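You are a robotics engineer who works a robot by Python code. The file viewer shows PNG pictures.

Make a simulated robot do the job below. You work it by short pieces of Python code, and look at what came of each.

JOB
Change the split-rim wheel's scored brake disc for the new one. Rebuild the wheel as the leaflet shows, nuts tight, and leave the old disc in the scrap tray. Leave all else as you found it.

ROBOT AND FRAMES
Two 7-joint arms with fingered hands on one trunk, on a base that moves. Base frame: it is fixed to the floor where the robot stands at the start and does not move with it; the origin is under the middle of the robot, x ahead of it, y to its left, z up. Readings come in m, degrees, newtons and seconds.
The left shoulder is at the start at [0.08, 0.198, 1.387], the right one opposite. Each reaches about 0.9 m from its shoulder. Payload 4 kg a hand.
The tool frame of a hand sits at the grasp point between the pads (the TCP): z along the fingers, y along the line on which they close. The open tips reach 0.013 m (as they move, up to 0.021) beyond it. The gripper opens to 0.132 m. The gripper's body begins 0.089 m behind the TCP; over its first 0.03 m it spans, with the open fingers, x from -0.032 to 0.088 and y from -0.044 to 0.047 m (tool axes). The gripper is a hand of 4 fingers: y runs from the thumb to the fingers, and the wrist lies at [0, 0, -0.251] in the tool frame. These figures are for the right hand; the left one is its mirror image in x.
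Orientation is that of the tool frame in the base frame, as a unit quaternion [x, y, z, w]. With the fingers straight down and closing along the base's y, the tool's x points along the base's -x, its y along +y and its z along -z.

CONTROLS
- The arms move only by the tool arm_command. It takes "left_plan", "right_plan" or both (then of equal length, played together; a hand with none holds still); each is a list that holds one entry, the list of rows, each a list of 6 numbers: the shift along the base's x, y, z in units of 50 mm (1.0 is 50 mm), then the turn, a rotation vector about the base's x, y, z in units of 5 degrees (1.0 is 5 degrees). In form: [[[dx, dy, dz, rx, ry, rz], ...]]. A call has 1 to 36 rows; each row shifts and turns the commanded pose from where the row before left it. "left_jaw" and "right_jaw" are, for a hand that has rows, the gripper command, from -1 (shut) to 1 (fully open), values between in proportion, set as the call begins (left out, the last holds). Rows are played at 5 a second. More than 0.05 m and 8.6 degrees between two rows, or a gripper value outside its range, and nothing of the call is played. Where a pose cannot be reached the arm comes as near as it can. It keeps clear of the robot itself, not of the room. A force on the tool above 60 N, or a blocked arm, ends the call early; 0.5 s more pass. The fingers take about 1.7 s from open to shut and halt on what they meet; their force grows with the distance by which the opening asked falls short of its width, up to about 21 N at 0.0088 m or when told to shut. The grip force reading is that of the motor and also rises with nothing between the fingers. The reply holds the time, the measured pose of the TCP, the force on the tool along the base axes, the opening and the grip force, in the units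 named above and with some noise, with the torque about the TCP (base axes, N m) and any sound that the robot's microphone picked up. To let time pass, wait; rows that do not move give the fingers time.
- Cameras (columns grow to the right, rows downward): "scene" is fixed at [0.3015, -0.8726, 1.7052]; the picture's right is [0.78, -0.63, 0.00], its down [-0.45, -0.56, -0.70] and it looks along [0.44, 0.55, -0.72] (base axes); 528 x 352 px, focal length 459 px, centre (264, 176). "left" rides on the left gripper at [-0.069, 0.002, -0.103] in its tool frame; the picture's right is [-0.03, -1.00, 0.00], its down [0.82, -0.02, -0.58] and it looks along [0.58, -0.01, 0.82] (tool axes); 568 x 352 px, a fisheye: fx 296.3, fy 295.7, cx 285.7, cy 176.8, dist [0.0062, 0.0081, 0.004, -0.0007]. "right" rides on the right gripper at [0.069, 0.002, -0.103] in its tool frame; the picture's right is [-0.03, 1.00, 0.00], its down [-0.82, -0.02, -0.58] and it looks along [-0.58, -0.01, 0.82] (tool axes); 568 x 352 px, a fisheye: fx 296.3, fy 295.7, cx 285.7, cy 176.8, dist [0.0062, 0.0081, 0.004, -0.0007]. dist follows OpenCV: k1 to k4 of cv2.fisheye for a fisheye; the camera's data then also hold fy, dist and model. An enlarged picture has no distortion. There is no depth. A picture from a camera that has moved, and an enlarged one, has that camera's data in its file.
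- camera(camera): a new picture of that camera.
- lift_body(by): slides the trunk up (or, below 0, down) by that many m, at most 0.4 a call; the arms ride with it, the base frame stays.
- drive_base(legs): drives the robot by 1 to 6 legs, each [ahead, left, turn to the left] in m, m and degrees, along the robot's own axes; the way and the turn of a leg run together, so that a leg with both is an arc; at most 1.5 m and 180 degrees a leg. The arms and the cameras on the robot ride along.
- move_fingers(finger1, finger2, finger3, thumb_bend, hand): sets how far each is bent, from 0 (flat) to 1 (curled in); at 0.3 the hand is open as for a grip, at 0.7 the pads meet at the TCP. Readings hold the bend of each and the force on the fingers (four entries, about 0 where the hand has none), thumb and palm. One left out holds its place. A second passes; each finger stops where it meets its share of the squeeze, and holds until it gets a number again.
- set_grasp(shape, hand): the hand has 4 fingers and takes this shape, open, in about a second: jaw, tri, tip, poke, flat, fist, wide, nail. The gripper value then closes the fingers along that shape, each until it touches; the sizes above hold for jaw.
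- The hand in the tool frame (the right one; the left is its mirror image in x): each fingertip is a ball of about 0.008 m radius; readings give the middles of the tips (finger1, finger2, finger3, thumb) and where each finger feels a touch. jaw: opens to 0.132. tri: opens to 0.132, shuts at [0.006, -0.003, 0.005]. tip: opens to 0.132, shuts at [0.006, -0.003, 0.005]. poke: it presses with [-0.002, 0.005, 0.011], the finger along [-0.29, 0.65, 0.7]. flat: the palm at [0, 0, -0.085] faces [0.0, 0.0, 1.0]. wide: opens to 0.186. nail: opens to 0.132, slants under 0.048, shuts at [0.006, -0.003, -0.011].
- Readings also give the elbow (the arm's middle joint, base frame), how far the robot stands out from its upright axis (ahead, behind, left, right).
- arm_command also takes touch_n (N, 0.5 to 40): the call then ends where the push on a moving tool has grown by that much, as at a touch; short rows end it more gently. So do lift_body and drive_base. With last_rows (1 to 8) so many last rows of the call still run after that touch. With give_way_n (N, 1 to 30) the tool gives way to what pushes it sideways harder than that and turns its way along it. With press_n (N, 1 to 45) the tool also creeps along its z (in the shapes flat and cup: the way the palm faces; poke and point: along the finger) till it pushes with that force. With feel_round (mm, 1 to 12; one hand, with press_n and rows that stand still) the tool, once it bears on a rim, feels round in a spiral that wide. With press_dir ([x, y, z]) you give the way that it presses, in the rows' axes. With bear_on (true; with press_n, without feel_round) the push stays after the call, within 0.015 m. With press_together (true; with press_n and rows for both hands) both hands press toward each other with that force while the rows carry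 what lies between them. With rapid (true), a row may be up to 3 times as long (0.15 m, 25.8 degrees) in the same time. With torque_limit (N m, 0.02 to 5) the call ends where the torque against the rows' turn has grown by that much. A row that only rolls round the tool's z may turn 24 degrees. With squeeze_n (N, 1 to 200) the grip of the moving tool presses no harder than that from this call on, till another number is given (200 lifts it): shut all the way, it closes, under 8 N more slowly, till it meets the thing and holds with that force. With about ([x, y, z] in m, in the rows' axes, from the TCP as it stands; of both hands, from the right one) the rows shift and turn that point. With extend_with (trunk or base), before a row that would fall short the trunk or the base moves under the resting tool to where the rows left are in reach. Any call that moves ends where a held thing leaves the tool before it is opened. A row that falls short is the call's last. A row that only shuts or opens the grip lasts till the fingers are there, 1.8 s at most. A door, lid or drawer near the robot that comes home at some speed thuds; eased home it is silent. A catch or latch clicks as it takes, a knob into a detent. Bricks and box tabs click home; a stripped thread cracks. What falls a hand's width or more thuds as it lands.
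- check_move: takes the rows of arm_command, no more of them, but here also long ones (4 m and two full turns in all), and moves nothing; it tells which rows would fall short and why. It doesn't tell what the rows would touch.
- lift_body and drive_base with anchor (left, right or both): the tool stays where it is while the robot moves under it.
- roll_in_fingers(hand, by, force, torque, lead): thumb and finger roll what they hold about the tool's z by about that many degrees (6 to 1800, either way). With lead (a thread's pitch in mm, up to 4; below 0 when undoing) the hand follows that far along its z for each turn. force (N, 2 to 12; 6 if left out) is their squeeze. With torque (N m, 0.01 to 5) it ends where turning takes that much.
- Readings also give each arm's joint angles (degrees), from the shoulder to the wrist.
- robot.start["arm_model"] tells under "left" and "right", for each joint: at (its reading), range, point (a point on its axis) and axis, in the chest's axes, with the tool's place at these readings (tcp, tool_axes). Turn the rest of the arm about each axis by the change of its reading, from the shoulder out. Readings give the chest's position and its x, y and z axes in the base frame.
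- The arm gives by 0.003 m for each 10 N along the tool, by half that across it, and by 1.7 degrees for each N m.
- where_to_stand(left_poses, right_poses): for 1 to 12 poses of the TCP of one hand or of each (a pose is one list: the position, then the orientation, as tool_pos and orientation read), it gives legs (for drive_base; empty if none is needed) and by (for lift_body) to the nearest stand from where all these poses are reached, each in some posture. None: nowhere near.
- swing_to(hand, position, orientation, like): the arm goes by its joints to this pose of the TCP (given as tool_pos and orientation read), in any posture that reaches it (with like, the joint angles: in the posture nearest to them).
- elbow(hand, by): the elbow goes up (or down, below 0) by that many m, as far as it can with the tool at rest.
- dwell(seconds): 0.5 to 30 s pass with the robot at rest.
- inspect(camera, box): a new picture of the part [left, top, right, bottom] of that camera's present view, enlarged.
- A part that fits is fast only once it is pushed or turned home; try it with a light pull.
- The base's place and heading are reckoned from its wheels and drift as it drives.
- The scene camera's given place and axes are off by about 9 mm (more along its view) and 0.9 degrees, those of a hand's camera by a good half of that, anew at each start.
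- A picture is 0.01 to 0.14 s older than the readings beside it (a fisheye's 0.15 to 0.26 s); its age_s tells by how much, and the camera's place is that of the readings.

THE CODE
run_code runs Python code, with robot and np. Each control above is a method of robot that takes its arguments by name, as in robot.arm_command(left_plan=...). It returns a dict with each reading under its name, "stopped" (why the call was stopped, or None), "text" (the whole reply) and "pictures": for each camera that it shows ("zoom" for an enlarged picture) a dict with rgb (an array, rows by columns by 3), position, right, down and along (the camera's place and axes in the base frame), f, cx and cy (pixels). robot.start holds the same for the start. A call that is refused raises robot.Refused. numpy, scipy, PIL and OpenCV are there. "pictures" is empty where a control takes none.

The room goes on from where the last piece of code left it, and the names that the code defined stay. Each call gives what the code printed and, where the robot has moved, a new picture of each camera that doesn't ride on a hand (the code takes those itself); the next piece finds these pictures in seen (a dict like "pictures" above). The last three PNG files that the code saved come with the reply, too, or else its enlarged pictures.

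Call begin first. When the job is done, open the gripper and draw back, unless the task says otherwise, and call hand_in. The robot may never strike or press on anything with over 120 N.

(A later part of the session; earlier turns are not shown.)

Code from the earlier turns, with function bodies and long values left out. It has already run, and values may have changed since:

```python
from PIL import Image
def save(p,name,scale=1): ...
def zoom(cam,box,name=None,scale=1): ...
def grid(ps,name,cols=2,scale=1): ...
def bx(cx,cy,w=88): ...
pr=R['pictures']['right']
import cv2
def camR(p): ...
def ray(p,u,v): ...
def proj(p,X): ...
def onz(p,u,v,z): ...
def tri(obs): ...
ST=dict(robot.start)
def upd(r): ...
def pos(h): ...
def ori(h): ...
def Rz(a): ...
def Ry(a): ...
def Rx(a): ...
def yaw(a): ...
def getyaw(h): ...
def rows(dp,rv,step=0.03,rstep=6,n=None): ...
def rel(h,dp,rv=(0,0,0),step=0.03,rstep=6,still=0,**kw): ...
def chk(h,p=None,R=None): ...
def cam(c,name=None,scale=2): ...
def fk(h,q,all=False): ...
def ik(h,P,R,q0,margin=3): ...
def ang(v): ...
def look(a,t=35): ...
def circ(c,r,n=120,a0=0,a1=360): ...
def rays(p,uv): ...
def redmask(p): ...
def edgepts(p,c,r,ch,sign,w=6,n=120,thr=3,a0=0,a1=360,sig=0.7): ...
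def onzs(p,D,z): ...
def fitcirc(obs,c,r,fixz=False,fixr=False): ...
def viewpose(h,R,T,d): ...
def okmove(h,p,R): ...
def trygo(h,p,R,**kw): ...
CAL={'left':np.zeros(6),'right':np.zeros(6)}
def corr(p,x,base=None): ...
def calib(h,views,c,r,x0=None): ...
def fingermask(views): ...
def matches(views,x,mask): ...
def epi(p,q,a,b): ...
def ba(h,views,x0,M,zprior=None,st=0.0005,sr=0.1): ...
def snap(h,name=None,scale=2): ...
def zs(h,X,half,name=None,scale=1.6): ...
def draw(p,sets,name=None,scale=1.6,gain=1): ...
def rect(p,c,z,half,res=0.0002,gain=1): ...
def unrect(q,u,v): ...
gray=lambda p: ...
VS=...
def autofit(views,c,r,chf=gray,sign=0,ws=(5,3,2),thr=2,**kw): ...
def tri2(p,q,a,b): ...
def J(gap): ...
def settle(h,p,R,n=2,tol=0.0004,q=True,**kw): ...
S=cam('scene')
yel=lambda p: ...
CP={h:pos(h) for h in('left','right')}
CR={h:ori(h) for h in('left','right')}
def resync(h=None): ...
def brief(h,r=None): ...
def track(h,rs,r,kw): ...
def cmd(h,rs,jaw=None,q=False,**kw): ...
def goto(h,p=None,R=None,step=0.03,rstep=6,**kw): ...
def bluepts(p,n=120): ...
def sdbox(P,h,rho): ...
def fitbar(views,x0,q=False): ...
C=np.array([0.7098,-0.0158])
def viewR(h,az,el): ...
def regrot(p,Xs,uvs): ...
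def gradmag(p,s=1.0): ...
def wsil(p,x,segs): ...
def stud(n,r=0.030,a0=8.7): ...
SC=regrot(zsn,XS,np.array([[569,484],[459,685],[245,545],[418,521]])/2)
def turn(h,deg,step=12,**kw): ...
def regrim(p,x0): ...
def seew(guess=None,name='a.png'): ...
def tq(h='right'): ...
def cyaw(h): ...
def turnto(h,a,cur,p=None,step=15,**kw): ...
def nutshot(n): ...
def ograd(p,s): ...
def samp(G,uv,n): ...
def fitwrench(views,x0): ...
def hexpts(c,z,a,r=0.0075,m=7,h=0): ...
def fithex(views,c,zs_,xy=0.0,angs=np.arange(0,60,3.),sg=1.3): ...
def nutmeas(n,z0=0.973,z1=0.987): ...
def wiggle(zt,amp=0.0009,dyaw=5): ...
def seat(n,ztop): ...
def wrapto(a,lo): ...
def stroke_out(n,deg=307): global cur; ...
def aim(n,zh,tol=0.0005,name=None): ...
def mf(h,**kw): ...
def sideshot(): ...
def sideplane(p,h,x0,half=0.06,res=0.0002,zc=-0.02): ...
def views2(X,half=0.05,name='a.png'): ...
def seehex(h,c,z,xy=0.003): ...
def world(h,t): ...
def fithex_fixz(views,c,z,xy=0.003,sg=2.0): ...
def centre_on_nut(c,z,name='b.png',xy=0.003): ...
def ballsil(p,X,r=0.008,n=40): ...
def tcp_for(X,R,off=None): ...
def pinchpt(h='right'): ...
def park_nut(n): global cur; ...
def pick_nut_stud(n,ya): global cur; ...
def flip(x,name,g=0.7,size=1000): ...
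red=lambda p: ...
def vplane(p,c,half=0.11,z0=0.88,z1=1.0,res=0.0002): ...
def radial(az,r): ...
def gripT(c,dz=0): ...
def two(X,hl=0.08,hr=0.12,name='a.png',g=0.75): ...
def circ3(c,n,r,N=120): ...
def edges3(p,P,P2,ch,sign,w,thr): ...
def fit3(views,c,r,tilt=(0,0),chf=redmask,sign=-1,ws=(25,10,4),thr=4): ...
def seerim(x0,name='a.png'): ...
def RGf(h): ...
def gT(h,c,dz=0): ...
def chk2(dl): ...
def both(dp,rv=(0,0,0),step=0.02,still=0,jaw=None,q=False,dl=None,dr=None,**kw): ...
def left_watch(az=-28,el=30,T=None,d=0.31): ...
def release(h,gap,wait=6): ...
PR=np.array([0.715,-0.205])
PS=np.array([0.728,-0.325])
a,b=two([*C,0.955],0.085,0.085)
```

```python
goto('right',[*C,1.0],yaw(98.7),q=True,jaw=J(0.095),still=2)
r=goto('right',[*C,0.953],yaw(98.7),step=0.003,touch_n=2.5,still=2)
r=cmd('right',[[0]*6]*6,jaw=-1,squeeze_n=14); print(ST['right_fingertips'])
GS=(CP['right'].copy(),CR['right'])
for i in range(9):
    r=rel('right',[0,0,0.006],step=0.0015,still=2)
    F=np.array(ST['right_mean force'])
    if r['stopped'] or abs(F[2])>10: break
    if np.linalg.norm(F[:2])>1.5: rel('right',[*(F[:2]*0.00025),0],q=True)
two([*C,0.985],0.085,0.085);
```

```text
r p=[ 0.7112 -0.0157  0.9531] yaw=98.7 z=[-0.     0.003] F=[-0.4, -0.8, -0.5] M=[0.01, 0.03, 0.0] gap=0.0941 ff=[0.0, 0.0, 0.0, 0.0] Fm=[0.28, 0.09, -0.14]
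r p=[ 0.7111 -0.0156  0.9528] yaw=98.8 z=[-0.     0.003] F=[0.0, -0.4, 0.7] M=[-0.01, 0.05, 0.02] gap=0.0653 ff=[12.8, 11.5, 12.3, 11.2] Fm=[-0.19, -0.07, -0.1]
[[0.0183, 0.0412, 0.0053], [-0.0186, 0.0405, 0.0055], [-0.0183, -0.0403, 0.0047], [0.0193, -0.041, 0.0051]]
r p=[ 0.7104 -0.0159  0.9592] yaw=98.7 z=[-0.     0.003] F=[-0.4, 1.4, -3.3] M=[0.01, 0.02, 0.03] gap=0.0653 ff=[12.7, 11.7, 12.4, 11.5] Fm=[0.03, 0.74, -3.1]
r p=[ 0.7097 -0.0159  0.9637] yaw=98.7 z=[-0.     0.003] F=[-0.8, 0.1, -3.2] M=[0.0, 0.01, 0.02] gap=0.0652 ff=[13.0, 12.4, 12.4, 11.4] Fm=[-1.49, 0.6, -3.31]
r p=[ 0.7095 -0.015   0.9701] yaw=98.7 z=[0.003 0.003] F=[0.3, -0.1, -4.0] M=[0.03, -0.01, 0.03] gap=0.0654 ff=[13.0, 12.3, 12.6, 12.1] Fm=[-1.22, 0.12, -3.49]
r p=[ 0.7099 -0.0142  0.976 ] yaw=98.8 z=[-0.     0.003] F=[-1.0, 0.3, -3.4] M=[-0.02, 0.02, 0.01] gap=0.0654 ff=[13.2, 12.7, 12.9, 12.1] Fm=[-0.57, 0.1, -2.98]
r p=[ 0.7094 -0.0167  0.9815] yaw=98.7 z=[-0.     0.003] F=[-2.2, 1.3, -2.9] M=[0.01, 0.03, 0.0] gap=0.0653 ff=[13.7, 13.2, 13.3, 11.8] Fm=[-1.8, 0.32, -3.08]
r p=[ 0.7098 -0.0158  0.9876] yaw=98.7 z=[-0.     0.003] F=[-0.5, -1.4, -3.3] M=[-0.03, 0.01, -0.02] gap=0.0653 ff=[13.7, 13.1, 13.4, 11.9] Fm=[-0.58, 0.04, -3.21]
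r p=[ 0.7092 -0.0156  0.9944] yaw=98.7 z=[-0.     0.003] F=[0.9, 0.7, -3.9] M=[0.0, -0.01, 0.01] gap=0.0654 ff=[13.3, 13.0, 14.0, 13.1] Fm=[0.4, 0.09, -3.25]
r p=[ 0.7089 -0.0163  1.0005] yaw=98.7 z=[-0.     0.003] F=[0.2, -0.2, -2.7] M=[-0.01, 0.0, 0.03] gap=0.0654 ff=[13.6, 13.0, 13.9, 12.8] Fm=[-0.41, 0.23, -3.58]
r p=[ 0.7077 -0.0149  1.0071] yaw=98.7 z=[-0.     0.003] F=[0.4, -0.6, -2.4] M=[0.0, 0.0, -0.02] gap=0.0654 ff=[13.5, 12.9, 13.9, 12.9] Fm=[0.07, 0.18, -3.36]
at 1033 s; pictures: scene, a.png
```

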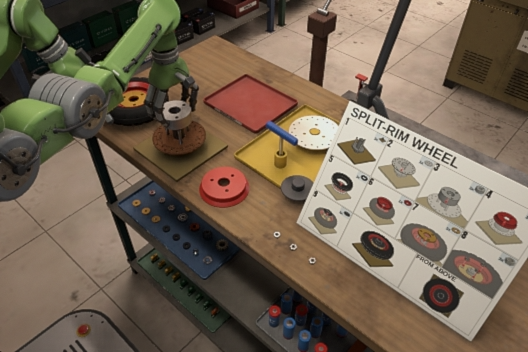

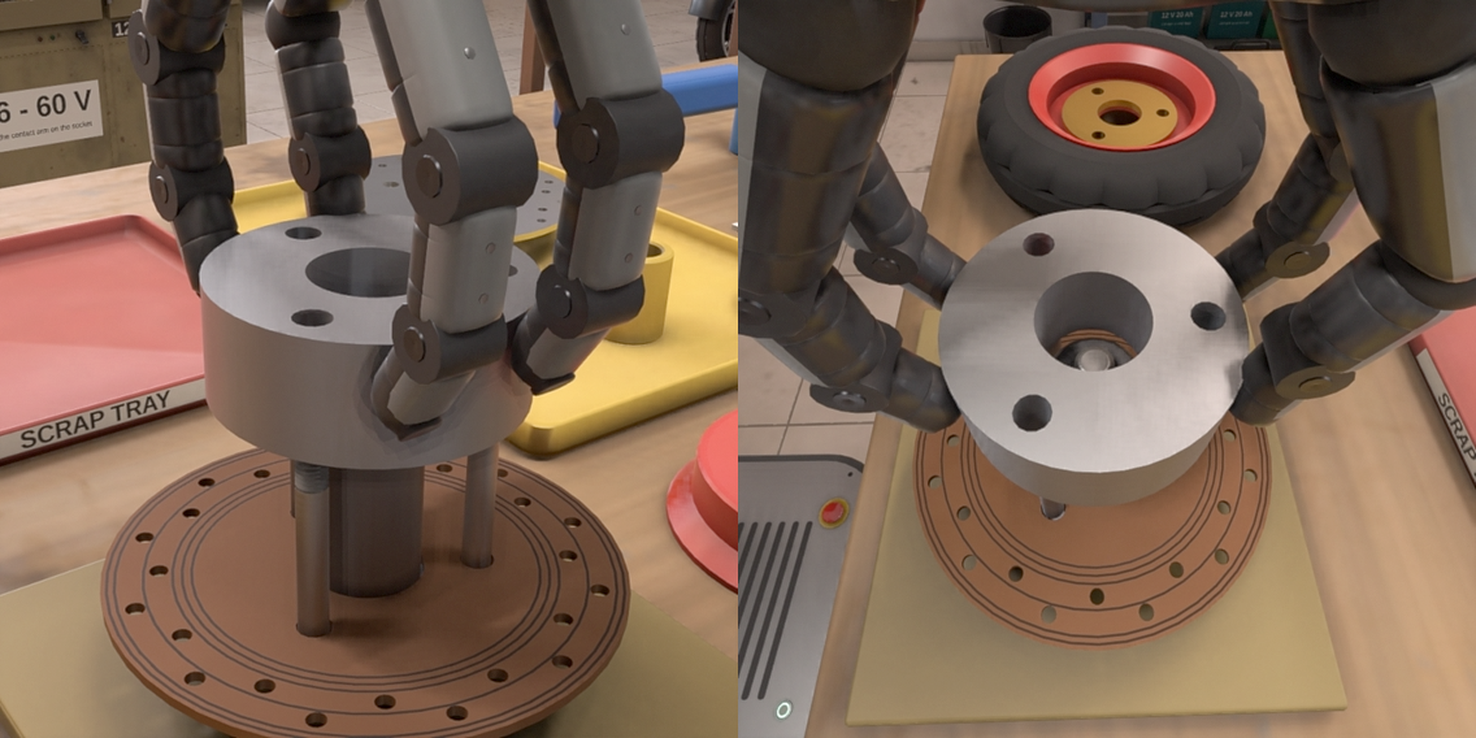

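```python
rel('right',[0,0,1.035-CP['right'][2]],step=0.008,q=True)
goto('right',[*PS,1.035],step=0.02,q=True)
goto('right',[*PS,0.916],step=0.015,q=True,still=1)
r=rel('right',[0,0,-0.018],step=0.0015,touch_n=2.5)
GSP=(CP['right'].copy(),CR['right'])
release('right',0.09)
rel('right',[0,0,0.04],step=0.01,q=True)
k1=zs('right',[*PS,0.90],0.07,'b.png',1.2)
goto('right',[*PS,1.05],q=True,jaw=1)
goto('right',[0.70,-0.06,1.05],yaw(98.7),q=True,still=3)
a,b=two([*C,0.935],0.09,0.09,name='c.png')
print('disc',autofit([a,b],[*C,0.929],0.07,lambda p:p['rgb'][...,0].astype(float)-p['rgb'][...,1],-1,ws=(20,8,4),thr=1.0))
upd(robot.set_grasp(shape='wide',hand='right'))
for g in (0.158,0.145,0.135):
    cmd('right',[[0]*6]*5,jaw=g/0.093-1,q=True); print(g,ST['right_finger_gap'],ST['right_fingertips'])
u,v=proj(corr(S,SC),pos('right')+[0,0,0.03])[0]; zoom('scene',bx(u,v,110),'a.png',1.6);
```

```text
r p=[ 0.7298 -0.3232  0.9066] yaw=98.7 z=[-0.002  0.001] F=[-0.6, 0.1, -3.1] M=[-0.02, 0.0, 0.0] gap=0.0653 ff=[14.1, 12.3, 13.5, 13.2] | stopped in row 9 (right hand): the force on the tool changed by as much as was asked
disc (array([ 0.7083, -0.015 ,  0.9302]), np.float64(0.06476932547092348), 0.19626617499164667)
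0.158 0.1556 [[0.0189, 0.0864, -0.0024], [-0.0181, 0.0876, -0.0026], [-0.0176, -0.0867, -0.0019], [0.0191, -0.0866, -0.0016]]
0.145 0.1453 [[0.0188, 0.0804, 0.002], [-0.0189, 0.0804, 0.001], [-0.0184, -0.0799, 0.0027], [0.0197, -0.0815, 0.0011]]
0.135 0.1328 [[0.0182, 0.0762, 0.0049], [-0.0176, 0.0757, 0.0053], [-0.0184, -0.0764, 0.0046], [0.0185, -0.0763, 0.0054]]
at 1057 s; pictures: scene, b.png, c.png, a.png
```

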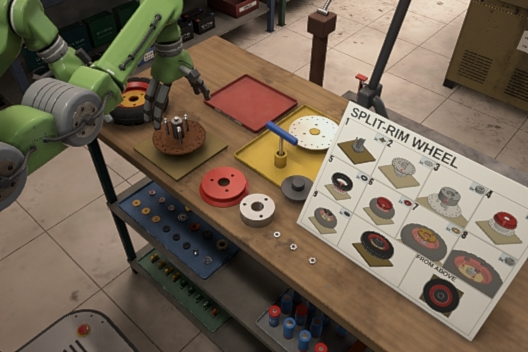

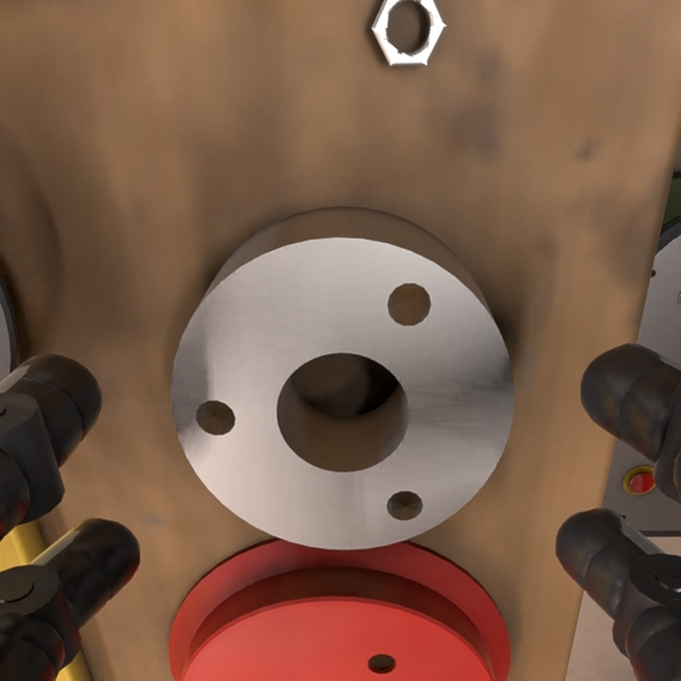

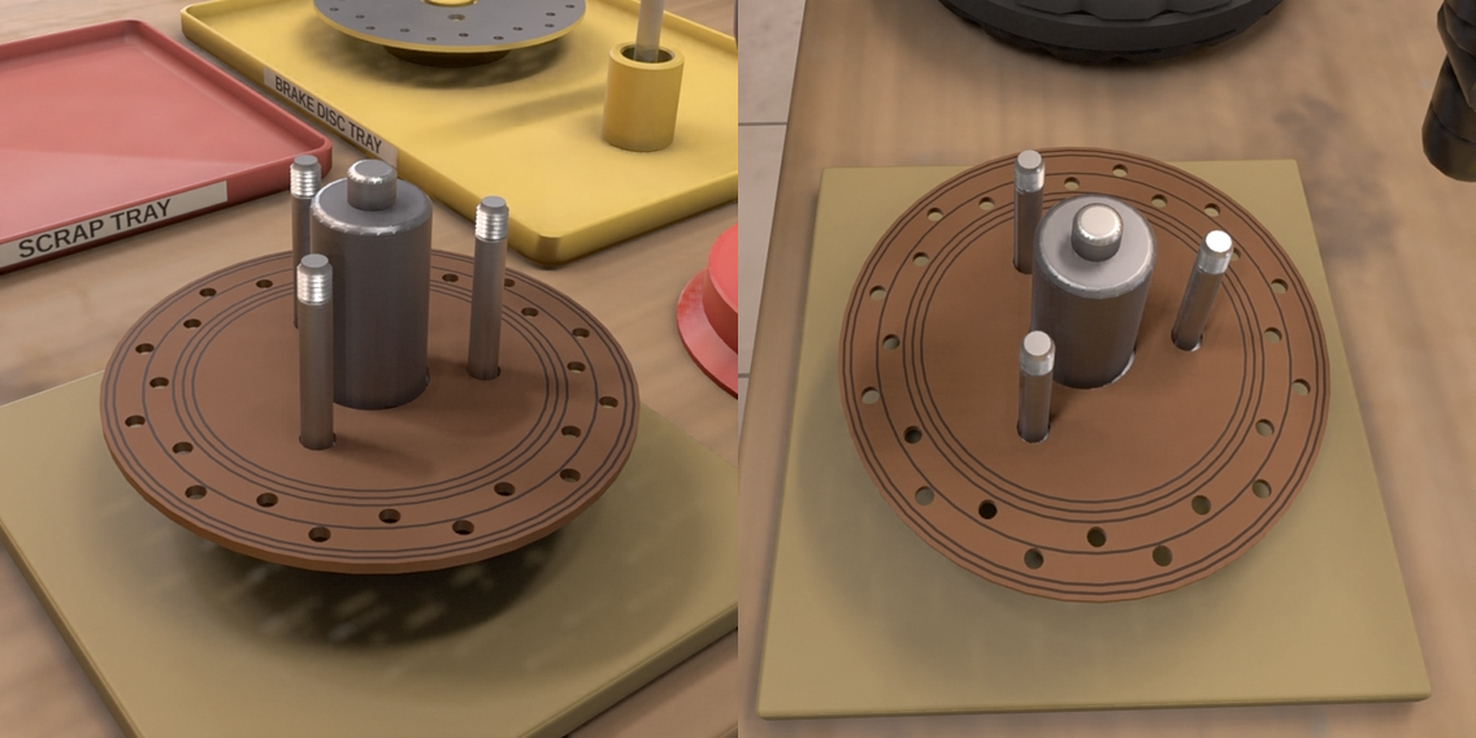

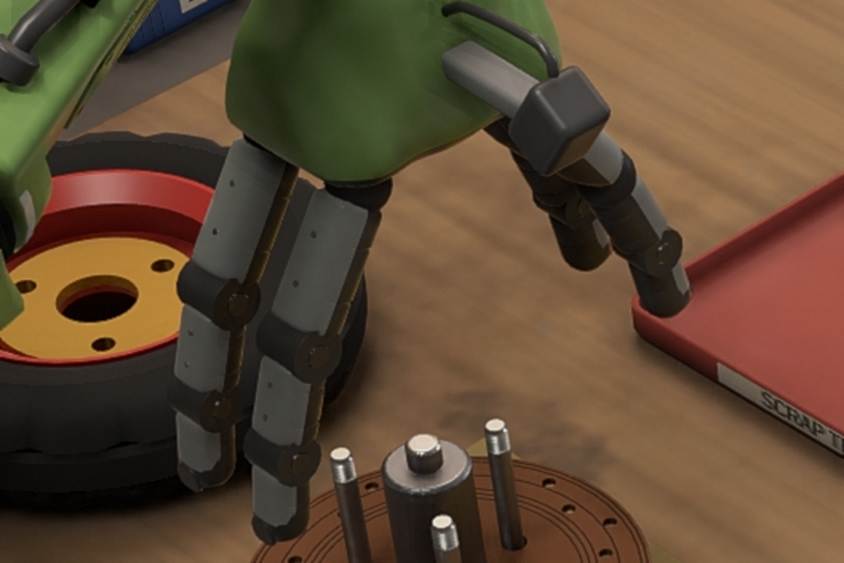

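```python
JW=lambda g:g/0.093-1
goto('right',[*C,1.0],yaw(98.7),q=True,jaw=JW(0.16),still=2)
r=goto('right',[*C,0.9315],yaw(98.7),step=0.004,touch_n=2.5,still=2)
r=cmd('right',[[0]*6]*6,jaw=-1,squeeze_n=14); print(ST['right_fingertips'])
GD=(CP['right'].copy(),CR['right'])
two([*C,0.935],0.09,0.09,name='b.png')
for i in range(4):
    r=rel('right',[0,0,0.005],step=0.00125,still=2)
    F=np.array(ST['right_mean force'])
    if r['stopped'] or abs(F[2])>10: break
    if np.linalg.norm(F[:2])>1.5: rel('right',[*(F[:2]*0.00025),0],q=True)
two([*C,0.95],0.09,0.09);
```

```text
r p=[ 0.7109 -0.0153  0.9301] yaw=98.7 z=[-0.     0.003] F=[0.0, -0.9, -0.4] M=[-0.01, -0.03, -0.01] gap=0.1614 ff=[0.1, 0.0, 0.0, 0.0] Fm=[0.28, -0.26, -0.04]
r p=[ 0.7112 -0.0167  0.9322] yaw=98.7 z=[0. 0.] F=[0.0, -0.6, 3.1] M=[-0.02, 0.05, -0.02] gap=0.1306 ff=[12.5, 12.1, 12.6, 12.1] Fm=[0.11, -0.2, 0.78]
[[0.0179, 0.0749, 0.0054], [-0.0186, 0.0739, 0.0045], [-0.0184, -0.0725, 0.0068], [0.0194, -0.0719, 0.0058]]
r p=[ 0.7115 -0.0155  0.934 ] yaw=98.7 z=[-0.     0.003] F=[-0.2, 0.0, -2.7] M=[0.03, -0.02, -0.02] gap=0.1305 ff=[12.4, 12.4, 12.9, 11.6] Fm=[-0.58, 0.02, -3.54]
r p=[ 0.7203 -0.0135  0.9445] yaw=98.8 z=[0.003 0.003] F=[17.7, 3.1, 2.2] M=[-0.04, 0.35, -0.06] gap=0.114 ff=[2.7, 2.9, 11.5, 8.4] Fm=[16.84, 3.27, 2.87]
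r p=[ 0.7105 -0.0147  0.9408] yaw=98.8 z=[-0.008 -0.001] F=[-12.3, -1.9, -2.7] M=[0.0, 0.01, -0.01] gap=0.0308 ff=[7.7, 9.5, 3.4, 0.1] | stopped in row 2 (right hand): the held thing left the tool; the commanded pose is now the measured one
at 1069 s; pictures: scene, b.png, a.png
```

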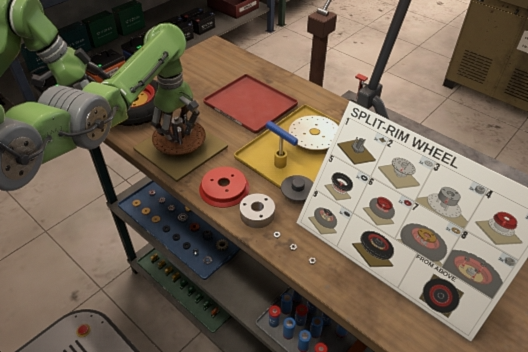

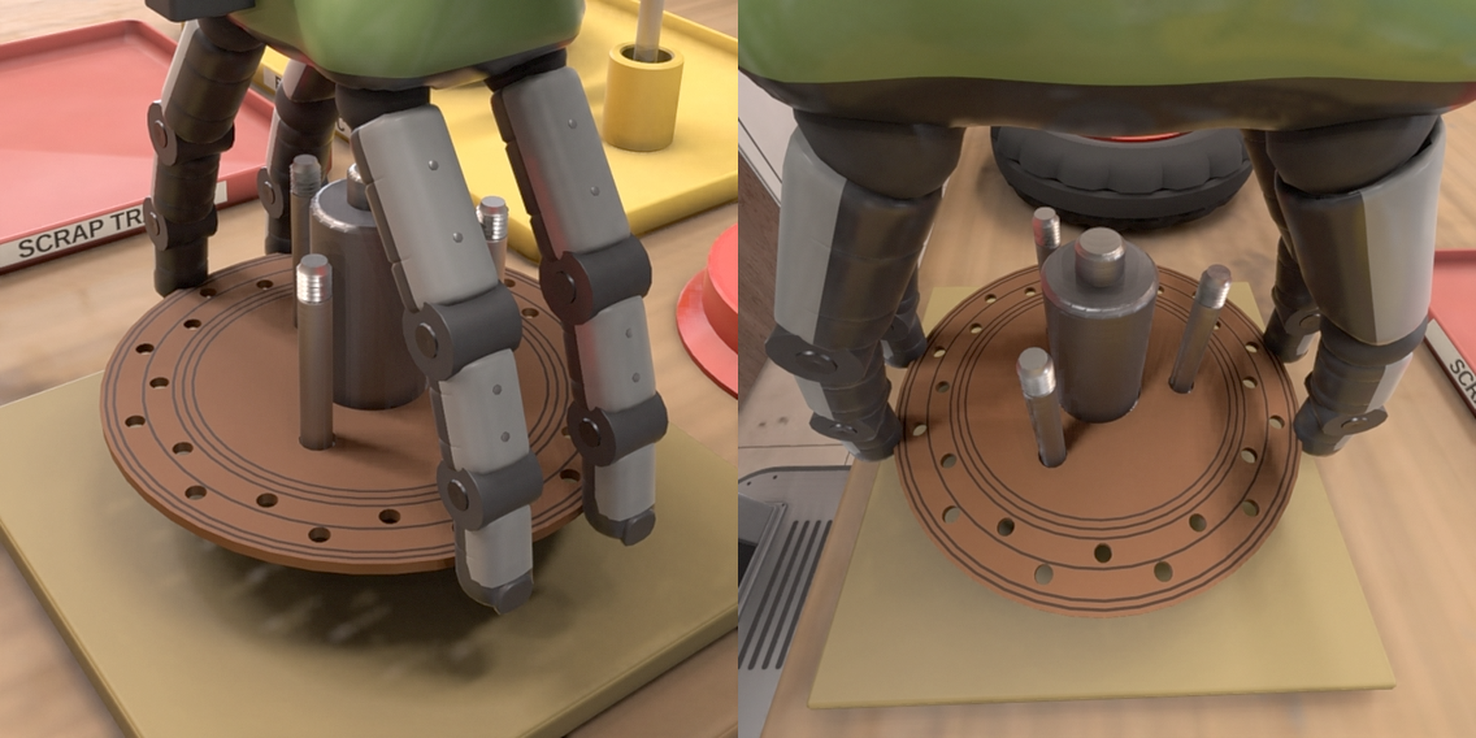

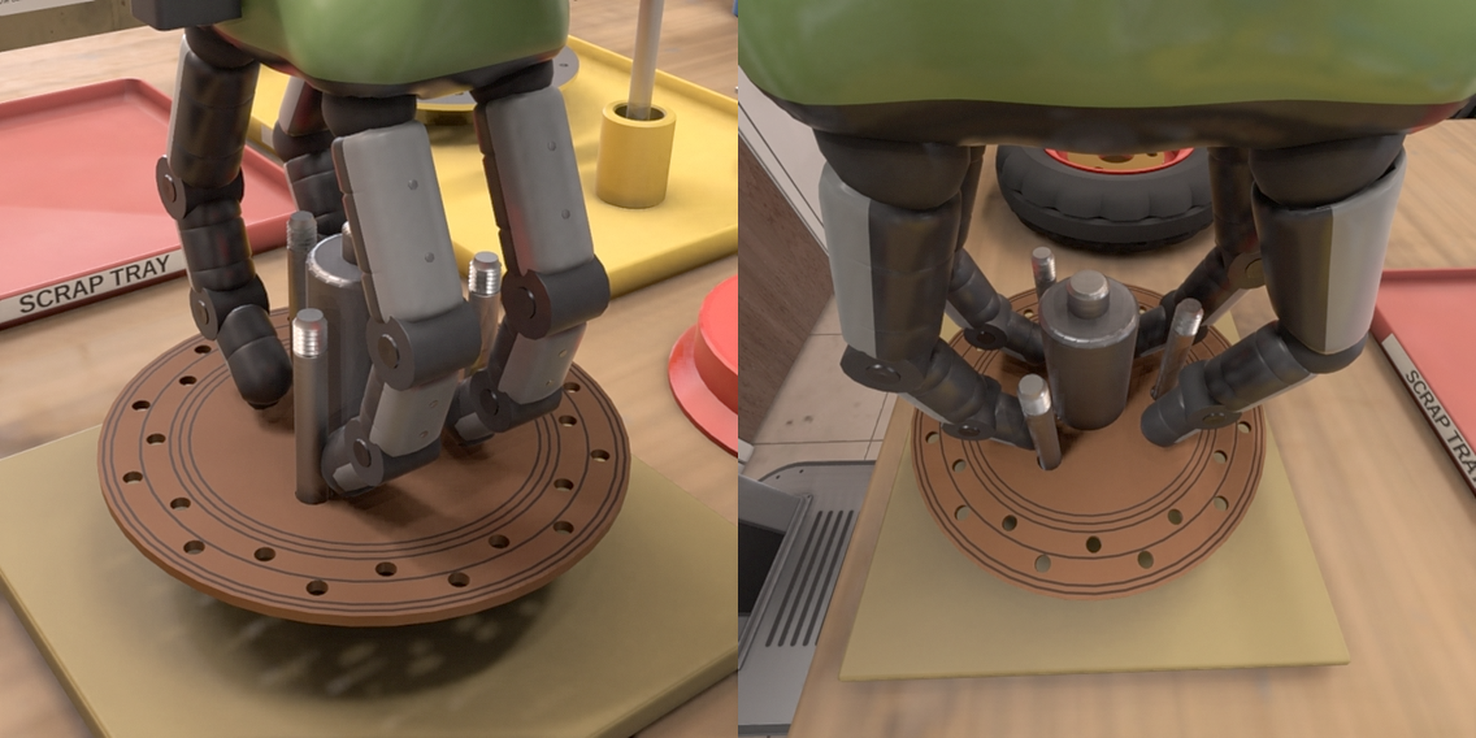

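```python
resync('right')
r=rel('right',[0,0,0.004],step=0.002,jaw=JW(0.10),still=5)
r=cmd('right',[[0]*6]*5,jaw=JW(0.165))
assert max(ST['right_finger forces'])<0.6
goto('right',[*C,0.955],yaw(98.7),q=True,still=2)
goto('right',[*C,0.95],yaw(98.7),q=True,still=2)
r=goto('right',[*C,0.9245],yaw(98.7),step=0.004,touch_n=2.5,still=2)
r=cmd('right',[[0]*6]*6,jaw=-1,squeeze_n=14); print(ST['right_fingertips'],ST['right_bend'])
GD=(CP['right'].copy(),CR['right'])
two([*C,0.935],0.09,0.09,name='b.png')
for i in range(4):
    r=rel('right',[0,0,0.002],step=0.001,still=3); print(ST['right_fingertips'])
    F=np.array(ST['right_mean force'])
    if r['stopped'] or abs(F[2])>10 or ST['right_finger_gap']<0.12: break
two([*C,0.94],0.09,0.09);
```

```text
(off by [ 0.0056 -0.0001  0.0019] )
r p=[ 0.7161 -0.0148  0.9467] yaw=98.8 z=[ 0.002 -0.001] F=[-0.2, 0.2, -0.6] M=[0.01, -0.01, -0.02] gap=0.1002 ff=[0.1, 0.0, 0.1, 0.0] Fm=[-0.08, 0.04, 0.07]
r p=[ 0.716  -0.0148  0.9467] yaw=98.8 z=[ 0.002 -0.001] F=[0.2, 0.3, 0.1] M=[0.02, -0.02, 0.01] gap=0.163 ff=[0.1, 0.0, 0.0, 0.1] Fm=[-0.07, 0.05, -0.02]
r p=[ 0.7113 -0.0162  0.9264] yaw=98.8 z=[0. 0.] F=[-1.5, 0.1, -0.5] M=[0.0, 0.01, -0.02] gap=0.163 ff=[0.0, 0.0, 0.1, 0.1] Fm=[-0.06, -0.3, -0.05]
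r p=[ 0.7094 -0.0168  0.9242] yaw=98.8 z=[0.003 0.   ] F=[-1.1, -0.3, 1.9] M=[0.02, -0.03, -0.02] gap=0.1301 ff=[12.6, 13.8, 13.3, 11.8] Fm=[-0.44, -0.42, 1.0]
[[0.0183, 0.0727, 0.0055], [-0.0179, 0.073, 0.0056], [-0.0177, -0.0745, 0.0051], [0.019, -0.0728, 0.0049]] [0.31, 0.31, 0.3, 0.31]
r p=[ 0.7093 -0.0166  0.9244] yaw=98.8 z=[0.003 0.   ] F=[0.5, -0.9, 0.4] M=[-0.03, -0.02, -0.03] gap=0.1291 ff=[12.7, 14.7, 14.7, 13.3] Fm=[0.23, -0.59, 0.43]
[[0.0183, 0.0727, 0.0055], [-0.0179, 0.073, 0.0056], [-0.0177, -0.0745, 0.0051], [0.019, -0.0728, 0.0049]]
r p=[ 0.7107 -0.0162  0.9263] yaw=98.8 z=[0. 0.] F=[0.4, -0.3, -3.1] M=[-0.04, 0.01, -0.01] gap=0.129 ff=[12.1, 15.4, 14.6, 13.3] Fm=[-0.03, 0.27, -3.46]
[[0.0183, 0.0727, 0.0055], [-0.0185, 0.0735, 0.0055], [-0.0184, -0.0733, 0.0048], [0.0177, -0.0731, 0.0046]]
r p=[ 0.7105 -0.0164  0.9292] yaw=98.6 z=[0. 0.] F=[0.4, -0.9, -3.3] M=[0.0, 0.02, -0.05] gap=0.1296 ff=[11.7, 15.2, 14.4, 13.5] Fm=[0.62, -0.72, -3.12]
[[0.0183, 0.0727, 0.0055], [-0.0185, 0.0735, 0.0055], [-0.0184, -0.0733, 0.0048], [0.0177, -0.0731, 0.0046]]
r p=[ 0.7103 -0.0167  0.9298] yaw=98.6 z=[0. 0.] F=[0.5, -1.5, -3.6] M=[-0.05, 0.0, -0.04] gap=0.1293 ff=[12.3, 15.3, 14.5, 13.5] Fm=[0.28, -1.1, -3.36]
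[[0.0183, 0.0727, 0.0055], [-0.0185, 0.0735, 0.0055], [-0.0184, -0.0733, 0.0048], [0.0177, -0.0731, 0.0046]]
at 1085 s; pictures: scene, b.png, a.png
```

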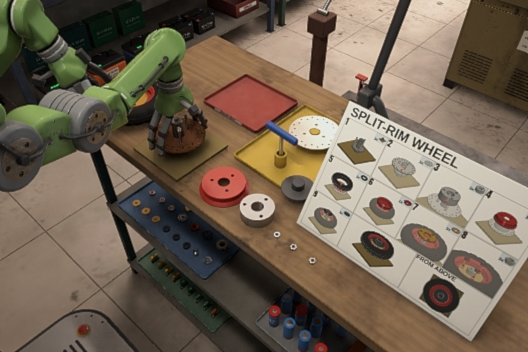

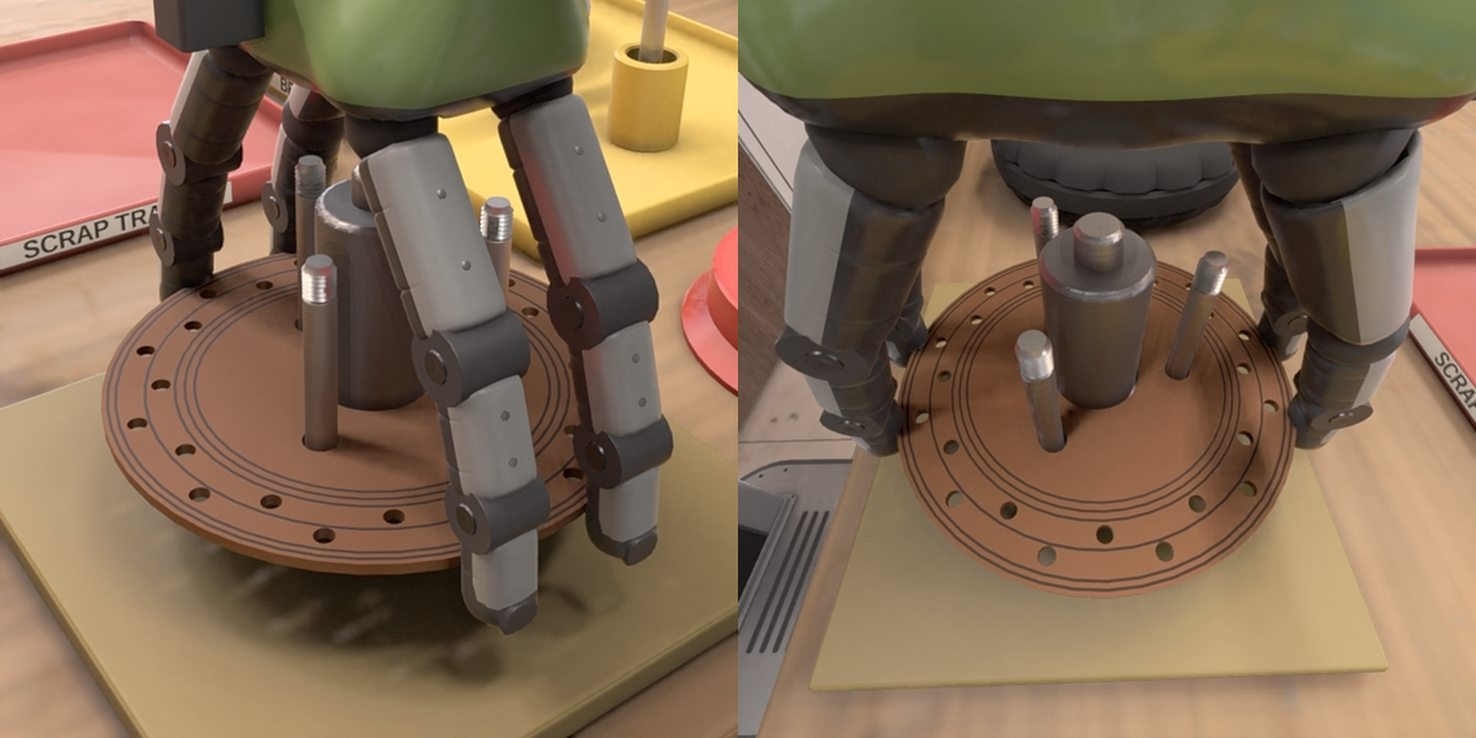

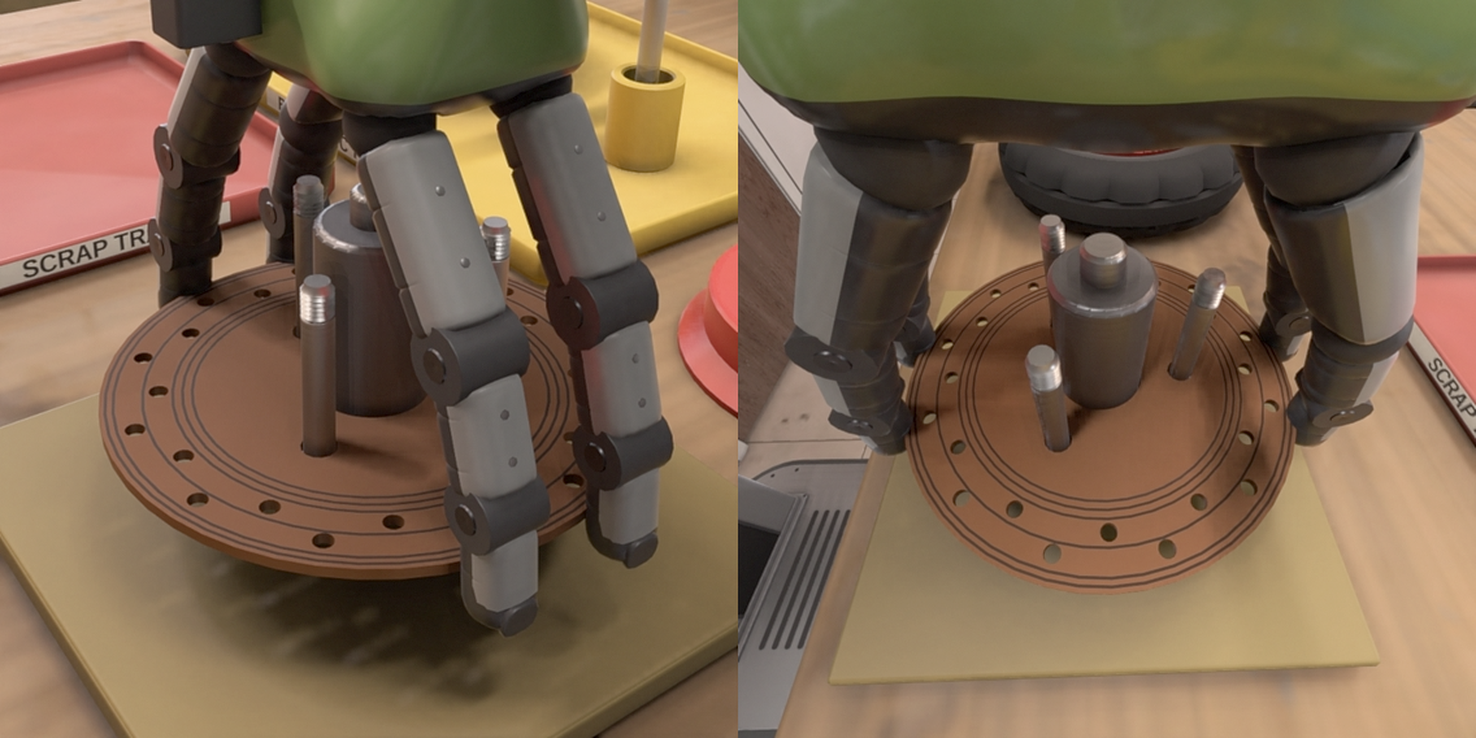

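```python
def handview(h='right',box=(150,60,420,330)):
    raw=cam(h); return corr(robot.inspect(camera=h,box=list(box))['pictures']['zoom'],CAL[h],raw)
h0=handview()
for i in range(7):
    r=rel('right',[0,0,0.006],step=0.0015,still=2)
    F=np.array(ST['right_mean force'])
    if r['stopped'] or abs(F[2])>8 or ST['right_finger_gap']<0.12: break
    if np.linalg.norm(F[:2])>1.5: rel('right',[*(F[:2]*0.00025),0],q=True)
h1=handview(); upd(robot.dwell(seconds=10)); h2=handview(); print(ST['right_fingertips'])
grid([h0,h1,h2],'a.png',cols=3,scale=0.9)
```

```text
r p=[ 0.7106 -0.0169  0.9373] yaw=98.8 z=[-0.002  0.001] F=[0.3, -1.0, -2.8] M=[-0.03, -0.01, -0.07] gap=0.1292 ff=[11.7, 15.4, 14.5, 13.2] Fm=[0.15, 0.03, -3.25]
r p=[ 0.7094 -0.017   0.9437] yaw=98.8 z=[-0.002  0.001] F=[-0.1, -0.2, -3.2] M=[0.0, 0.0, -0.02] gap=0.1292 ff=[11.9, 15.4, 14.4, 13.0] Fm=[0.0, -0.63, -3.11]
r p=[ 0.7104 -0.0168  0.9505] yaw=98.6 z=[0. 0.] F=[0.7, -1.7, -3.8] M=[-0.03, 0.02, -0.05] gap=0.1292 ff=[11.4, 15.6, 14.5, 13.2] Fm=[0.17, -0.98, -2.98]
r p=[ 0.7112 -0.0172  0.9551] yaw=98.8 z=[0. 0.] F=[-1.9, -1.5, -4.3] M=[0.03, 0.0, -0.01] gap=0.1289 ff=[11.5, 16.2, 13.7, 12.3] Fm=[-2.38, -1.95, -3.85]
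r p=[ 0.7106 -0.0178  0.9603] yaw=98.7 z=[0. 0.] F=[-0.4, -1.7, -3.2] M=[-0.03, 0.0, -0.03] gap=0.1295 ff=[10.4, 15.2, 13.9, 12.3] Fm=[-0.36, -1.22, -3.85]
r p=[ 0.7096 -0.0169  0.9666] yaw=98.7 z=[0. 0.] F=[0.5, -0.9, -2.7] M=[-0.01, 0.03, -0.02] gap=0.1295 ff=[10.3, 15.1, 13.9, 12.4] Fm=[0.3, -0.89, -3.63]
r p=[ 0.7097 -0.0168  0.9736] yaw=98.7 z=[0. 0.] F=[0.5, -0.6, -2.5] M=[-0.01, -0.02, 0.02] gap=0.1295 ff=[10.0, 15.1, 14.2, 12.0] Fm=[0.89, -1.06, -3.29]
[[0.0183, 0.0727, 0.0055], [-0.0183, 0.0736, 0.0058], [-0.0184, -0.0733, 0.0048], [0.0179, -0.0732, 0.0052]]
at 1104 s; pictures: scene, a.png
```

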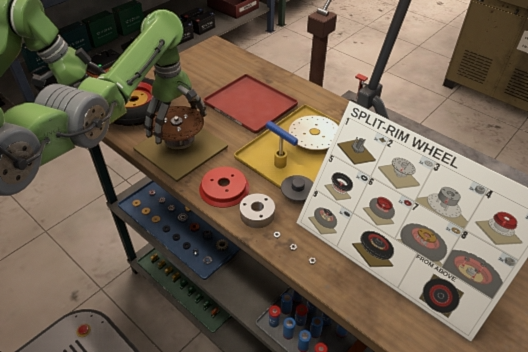

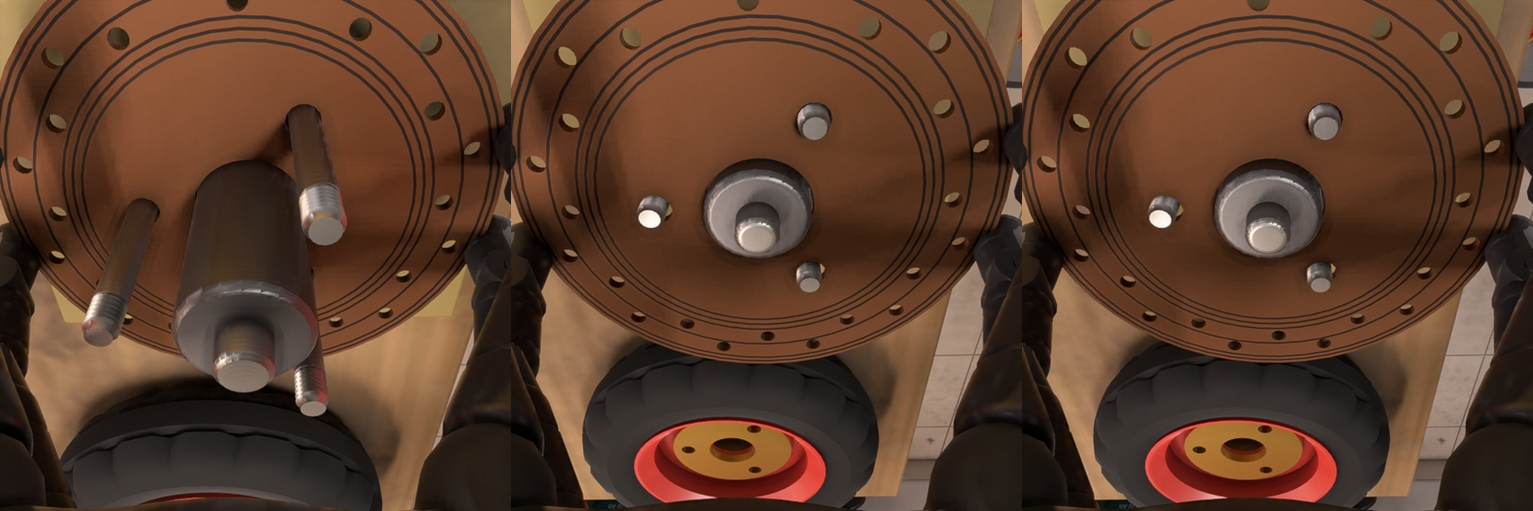

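```python
r=rel('right',[0,0,0.02],step=0.002,still=1)
r=rel('right',[0,0,1.04-CP['right'][2]],step=0.008,still=2)
flip(zs('left',[*C,0.96],0.1),'a.png',0.8,800)
fw=radial(8.6,1); B0=np.array([0.1635,-0.0895])
E,e=tri([(VS[0],281,260.5),(VS[1],262,288.5)]); print('estop',E,e,(E[:2]-B0)@fw)
for z in (E[2]-0.02,0.1,0.03):
    print('front',z,[(onz(VS[0],u,v,z)[:2]-B0)@fw for u,v in((315,229.5),(312,222.5))])
pr0=corr(pr,CAL['right']); Sc=corr(S,SC)
for nm,s_,r_ in [('low shelf',(130,261),(410,72.5)),('mid shelf',(107,205),(466,110)),('green tray',(214,332),(295,96)),('blue tray',(205,279),(298,142))]:
    X,e=tri([(Sc,*s_),(pr0,*r_)]); print(nm,X,np.round(e,3),(X[:2]-B0)@fw)
```

```text
r p=[ 0.7102 -0.0161  0.9933] yaw=98.8 z=[0.001 0.002] F=[-0.3, -0.8, -2.9] M=[0.0, 0.04, 0.0] gap=0.1289 ff=[9.0, 17.3, 14.9, 12.2]
r p=[ 0.7109 -0.018   1.0417] yaw=98.8 z=[0. 0.] F=[-0.9, -0.7, -3.3] M=[-0.01, 0.01, 0.01] gap=0.1289 ff=[8.9, 17.2, 14.7, 12.1] Fm=[-0.22, -0.07, -3.08]
estop [0.2872 0.0606 0.2528] [0.0007099426337274332, 0.0007099426337273907] 0.14475889599618813
front 0.2328069127359493 [np.float64(0.23518294368726972), np.float64(0.26132744521122064)]
front 0.1 [np.float64(0.20948019528724293), np.float64(0.23903781133441884)]
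front 0.03 [np.float64(0.19593276502976015), np.float64(0.22728936888339749)]
low shelf [0.5294 0.2426 0.2121] [0.014 0.014] 0.4114808532656884
mid shelf [0.5456 0.3197 0.4701] [0.004 0.004] 0.43899473300915504
green tray [ 0.6476 -0.153   0.116 ] [0.004 0.004] 0.46921273000242797
blue tray [ 0.6475 -0.1542  0.4726] [0.003 0.003] 0.4688492014856653
at 1108 s; pictures: scene, a.png
```

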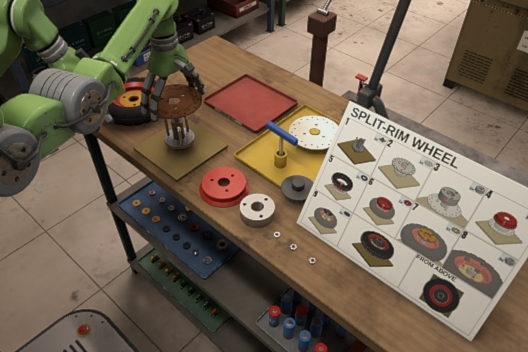

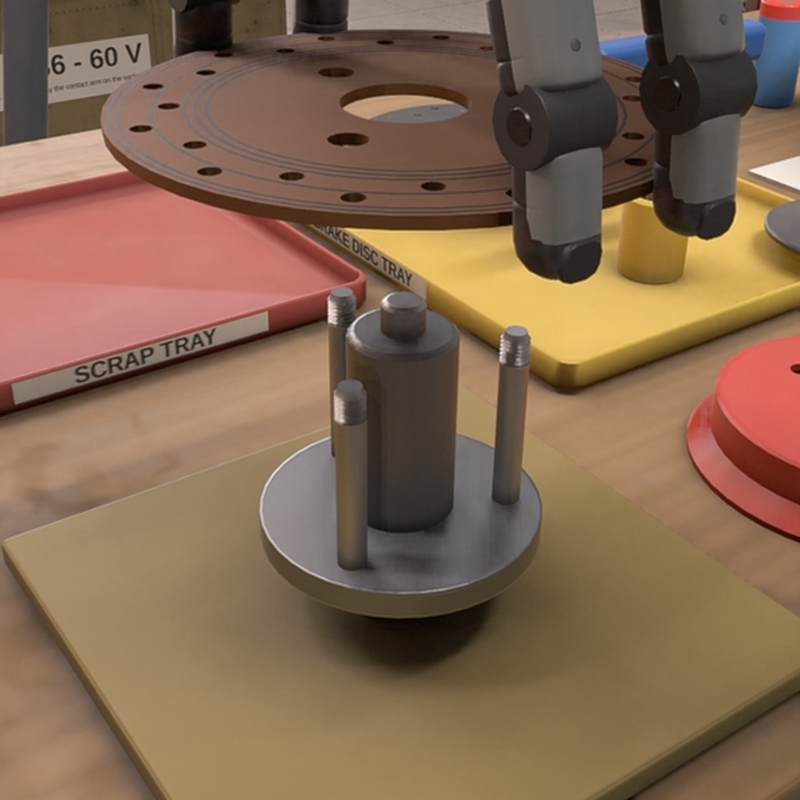

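```python
print(ST['left_joint angles'])
ok=trygo('left',[0.56,0.22,1.17],Rz(0)*Ry(-45)*yaw(180),q=True); assert ok
print(ST['left_joint angles'],ST['left_elbow'])
turnto('right',8.7,98.7,[0.69,-0.06,1.045],step=5); cur=8.7
r=upd(robot.drive_base(legs=[[0.132,0.05,0]])); resync(); print(r['stopped'],r['robot x, y, heading'],r['chest position']); brief('right',r); brief('left',r)
h3=handview(); save(h3,'a.png')
```

```text
[-10.9, -30.1, 43.9, 112.5, 144.3, 129.3, 22.7]
[22.1, -32.4, 43.8, 130.1, 158.0, 124.7, 27.6] [0.1898, 0.1073, 1.1301]
r p=[ 0.6895 -0.0591  1.0469] yaw=8.8 z=[-0.004 -0.   ] F=[0.3, -0.6, -4.0] M=[-0.03, 0.01, -0.01] gap=0.1289 ff=[8.9, 16.7, 15.2, 10.9]
None [0.2814, -0.017, 8.3] [0.2881, -0.0163, 1.4326]
r p=[0.8122 0.0136 1.0458] yaw=8.9 z=[-0.004 -0.   ] F=[0.7, -0.5, -3.2] M=[0.0, -0.04, -0.03] gap=0.1292 ff=[8.9, 17.2, 15.1, 11.7]
l p=[0.6837 0.2897 1.1701] yaw=-180.0 z=[ 0.704 -0.003] F=[-0.4, 1.2, 0.8] M=[0.0, 0.01, 0.01] gap=0.1308 ff=[0.0, 0.0, 0.0, 0.1]
at 1118 s; pictures: scene, a.png
```

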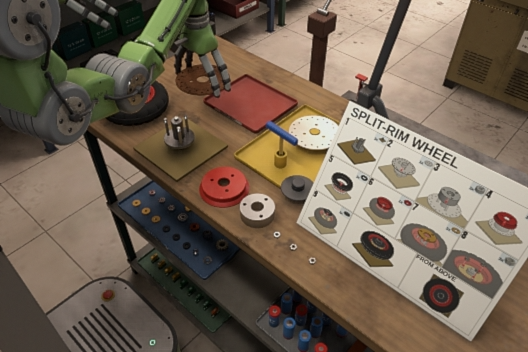

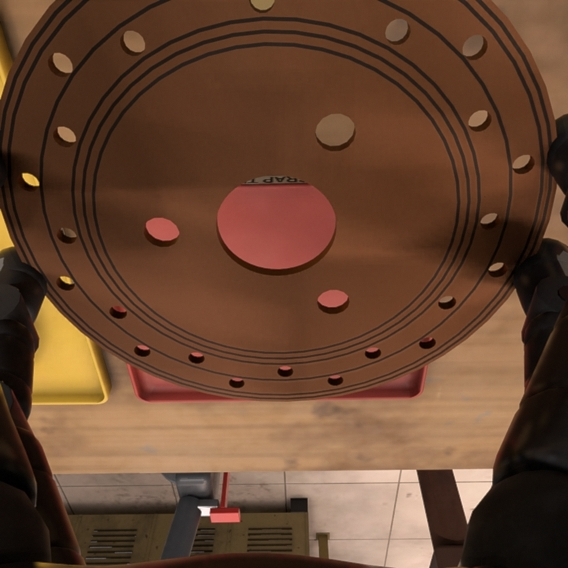

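```python
cs=np.array([onz(Sc,u/2.5,v/2.5,0.893) for u,v in [(510,252),(615,186),(745,255),(640,328)]]); print(cs,cs.mean(0))
TR=cs.mean(0)[:2]
q=rect(VS[2],[0.95,0.03],0.893,0.15,0.0005); 
im=q['rgb'].copy()
for X in list(cs)+[np.r_[TR,0]]: cv2.circle(im,(int((0.03+0.15-X[1])/0.0005),int((0.95+0.15-X[0])/0.0005)),3,(0,255,0),-1)
Image.fromarray(im).save('a.png')
chk('right',[*(TR-0.006*fw),1.0],yaw(8.7))
print(robot.check_move(right_plan=[rows(np.r_[TR-0.006*fw,1.0]-CP['right'],[0,0,0])+rows([0,0,-0.1],[0,0,0])])['text'])
```

```text
[[ 0.8721  0.1166  0.893 ]
 [ 1.0566  0.1514  0.893 ]
 [ 1.0865 -0.0646  0.893 ]
 [ 0.9048 -0.0927  0.893 ]] [0.98   0.0277 0.893 ]
every row is in reach
right fingertips at the last pose, as now bent (base frame): [[0.946, 0.095, 0.998], [0.981, 0.101, 0.998], [1.003, -0.044, 0.998], [0.968, -0.049, 0.998]]
right hand would fall short: row 7, 8, 9, 10 (row 7: the arm is stretched; short by 0.025 m and 0.0 degrees; the last pose is in reach with the trunk moved by -0.15 m; with extend_with the robot looks for a place from which the rows are in reach)
right fingertips at the last pose, as now bent (base frame): [[0.946, 0.095, 0.898], [0.981, 0.101, 0.898], [1.004, -0.043, 0.898], [0.968, -0.049, 0.898]]
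at 1118 s; pictures: scene, a.png
```

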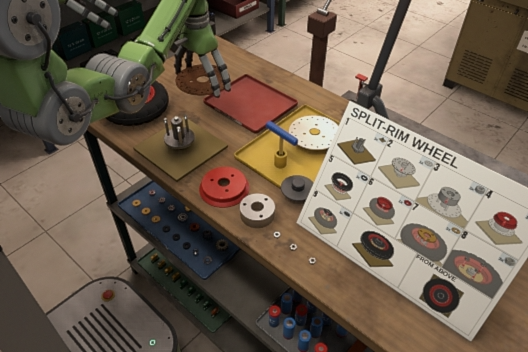

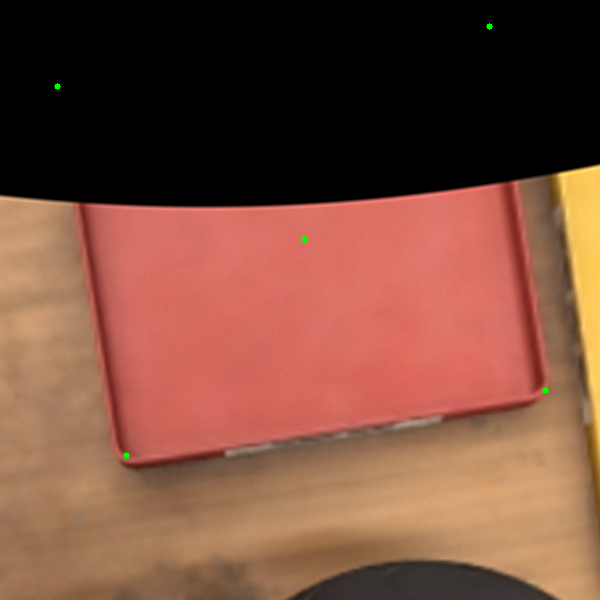

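```python
assert trygo('right',[*(TR-0.003*fw),1.07],yaw(8.7),step=0.015)
r=upd(robot.lift_body(by=-0.14)); resync(); print(r['stopped'],r['chest position'],r['right_elbow'],r['left_elbow']); brief('right',r)
goto('right',[*(TR-0.003*fw),0.915],yaw(8.7),step=0.005,still=2,touch_n=3)
zoom('scene',[190,55,320,150],'a.png',1.8); save(snap('right'),'b.png',2)
```

```text
r p=[0.9777 0.0249 1.073 ] yaw=8.8 z=[0.006 0.   ] F=[-0.2, -0.4, -4.0] M=[-0.01, -0.01, 0.0] gap=0.1301 ff=[8.9, 16.6, 15.1, 11.4]
None [0.2865, -0.0172, 1.289] [0.6889, -0.0876, 1.1859] [0.3201, 0.1793, 0.9889]
r p=[0.9764 0.0244 0.9345] yaw=8.8 z=[0.004 0.   ] F=[0.3, -0.3, -2.7] M=[-0.02, -0.02, 0.01] gap=0.1297 ff=[8.8, 17.1, 15.0, 11.8]
r p=[0.978  0.0284 0.9126] yaw=8.5 z=[ 0.002 -0.004] F=[-0.2, 0.5, -3.4] M=[-0.02, 0.02, 0.01] gap=0.1297 ff=[8.7, 17.0, 14.9, 11.7] Fm=[-0.08, 0.04, -3.6]
at 1126 s; pictures: scene, a.png, b.png
```

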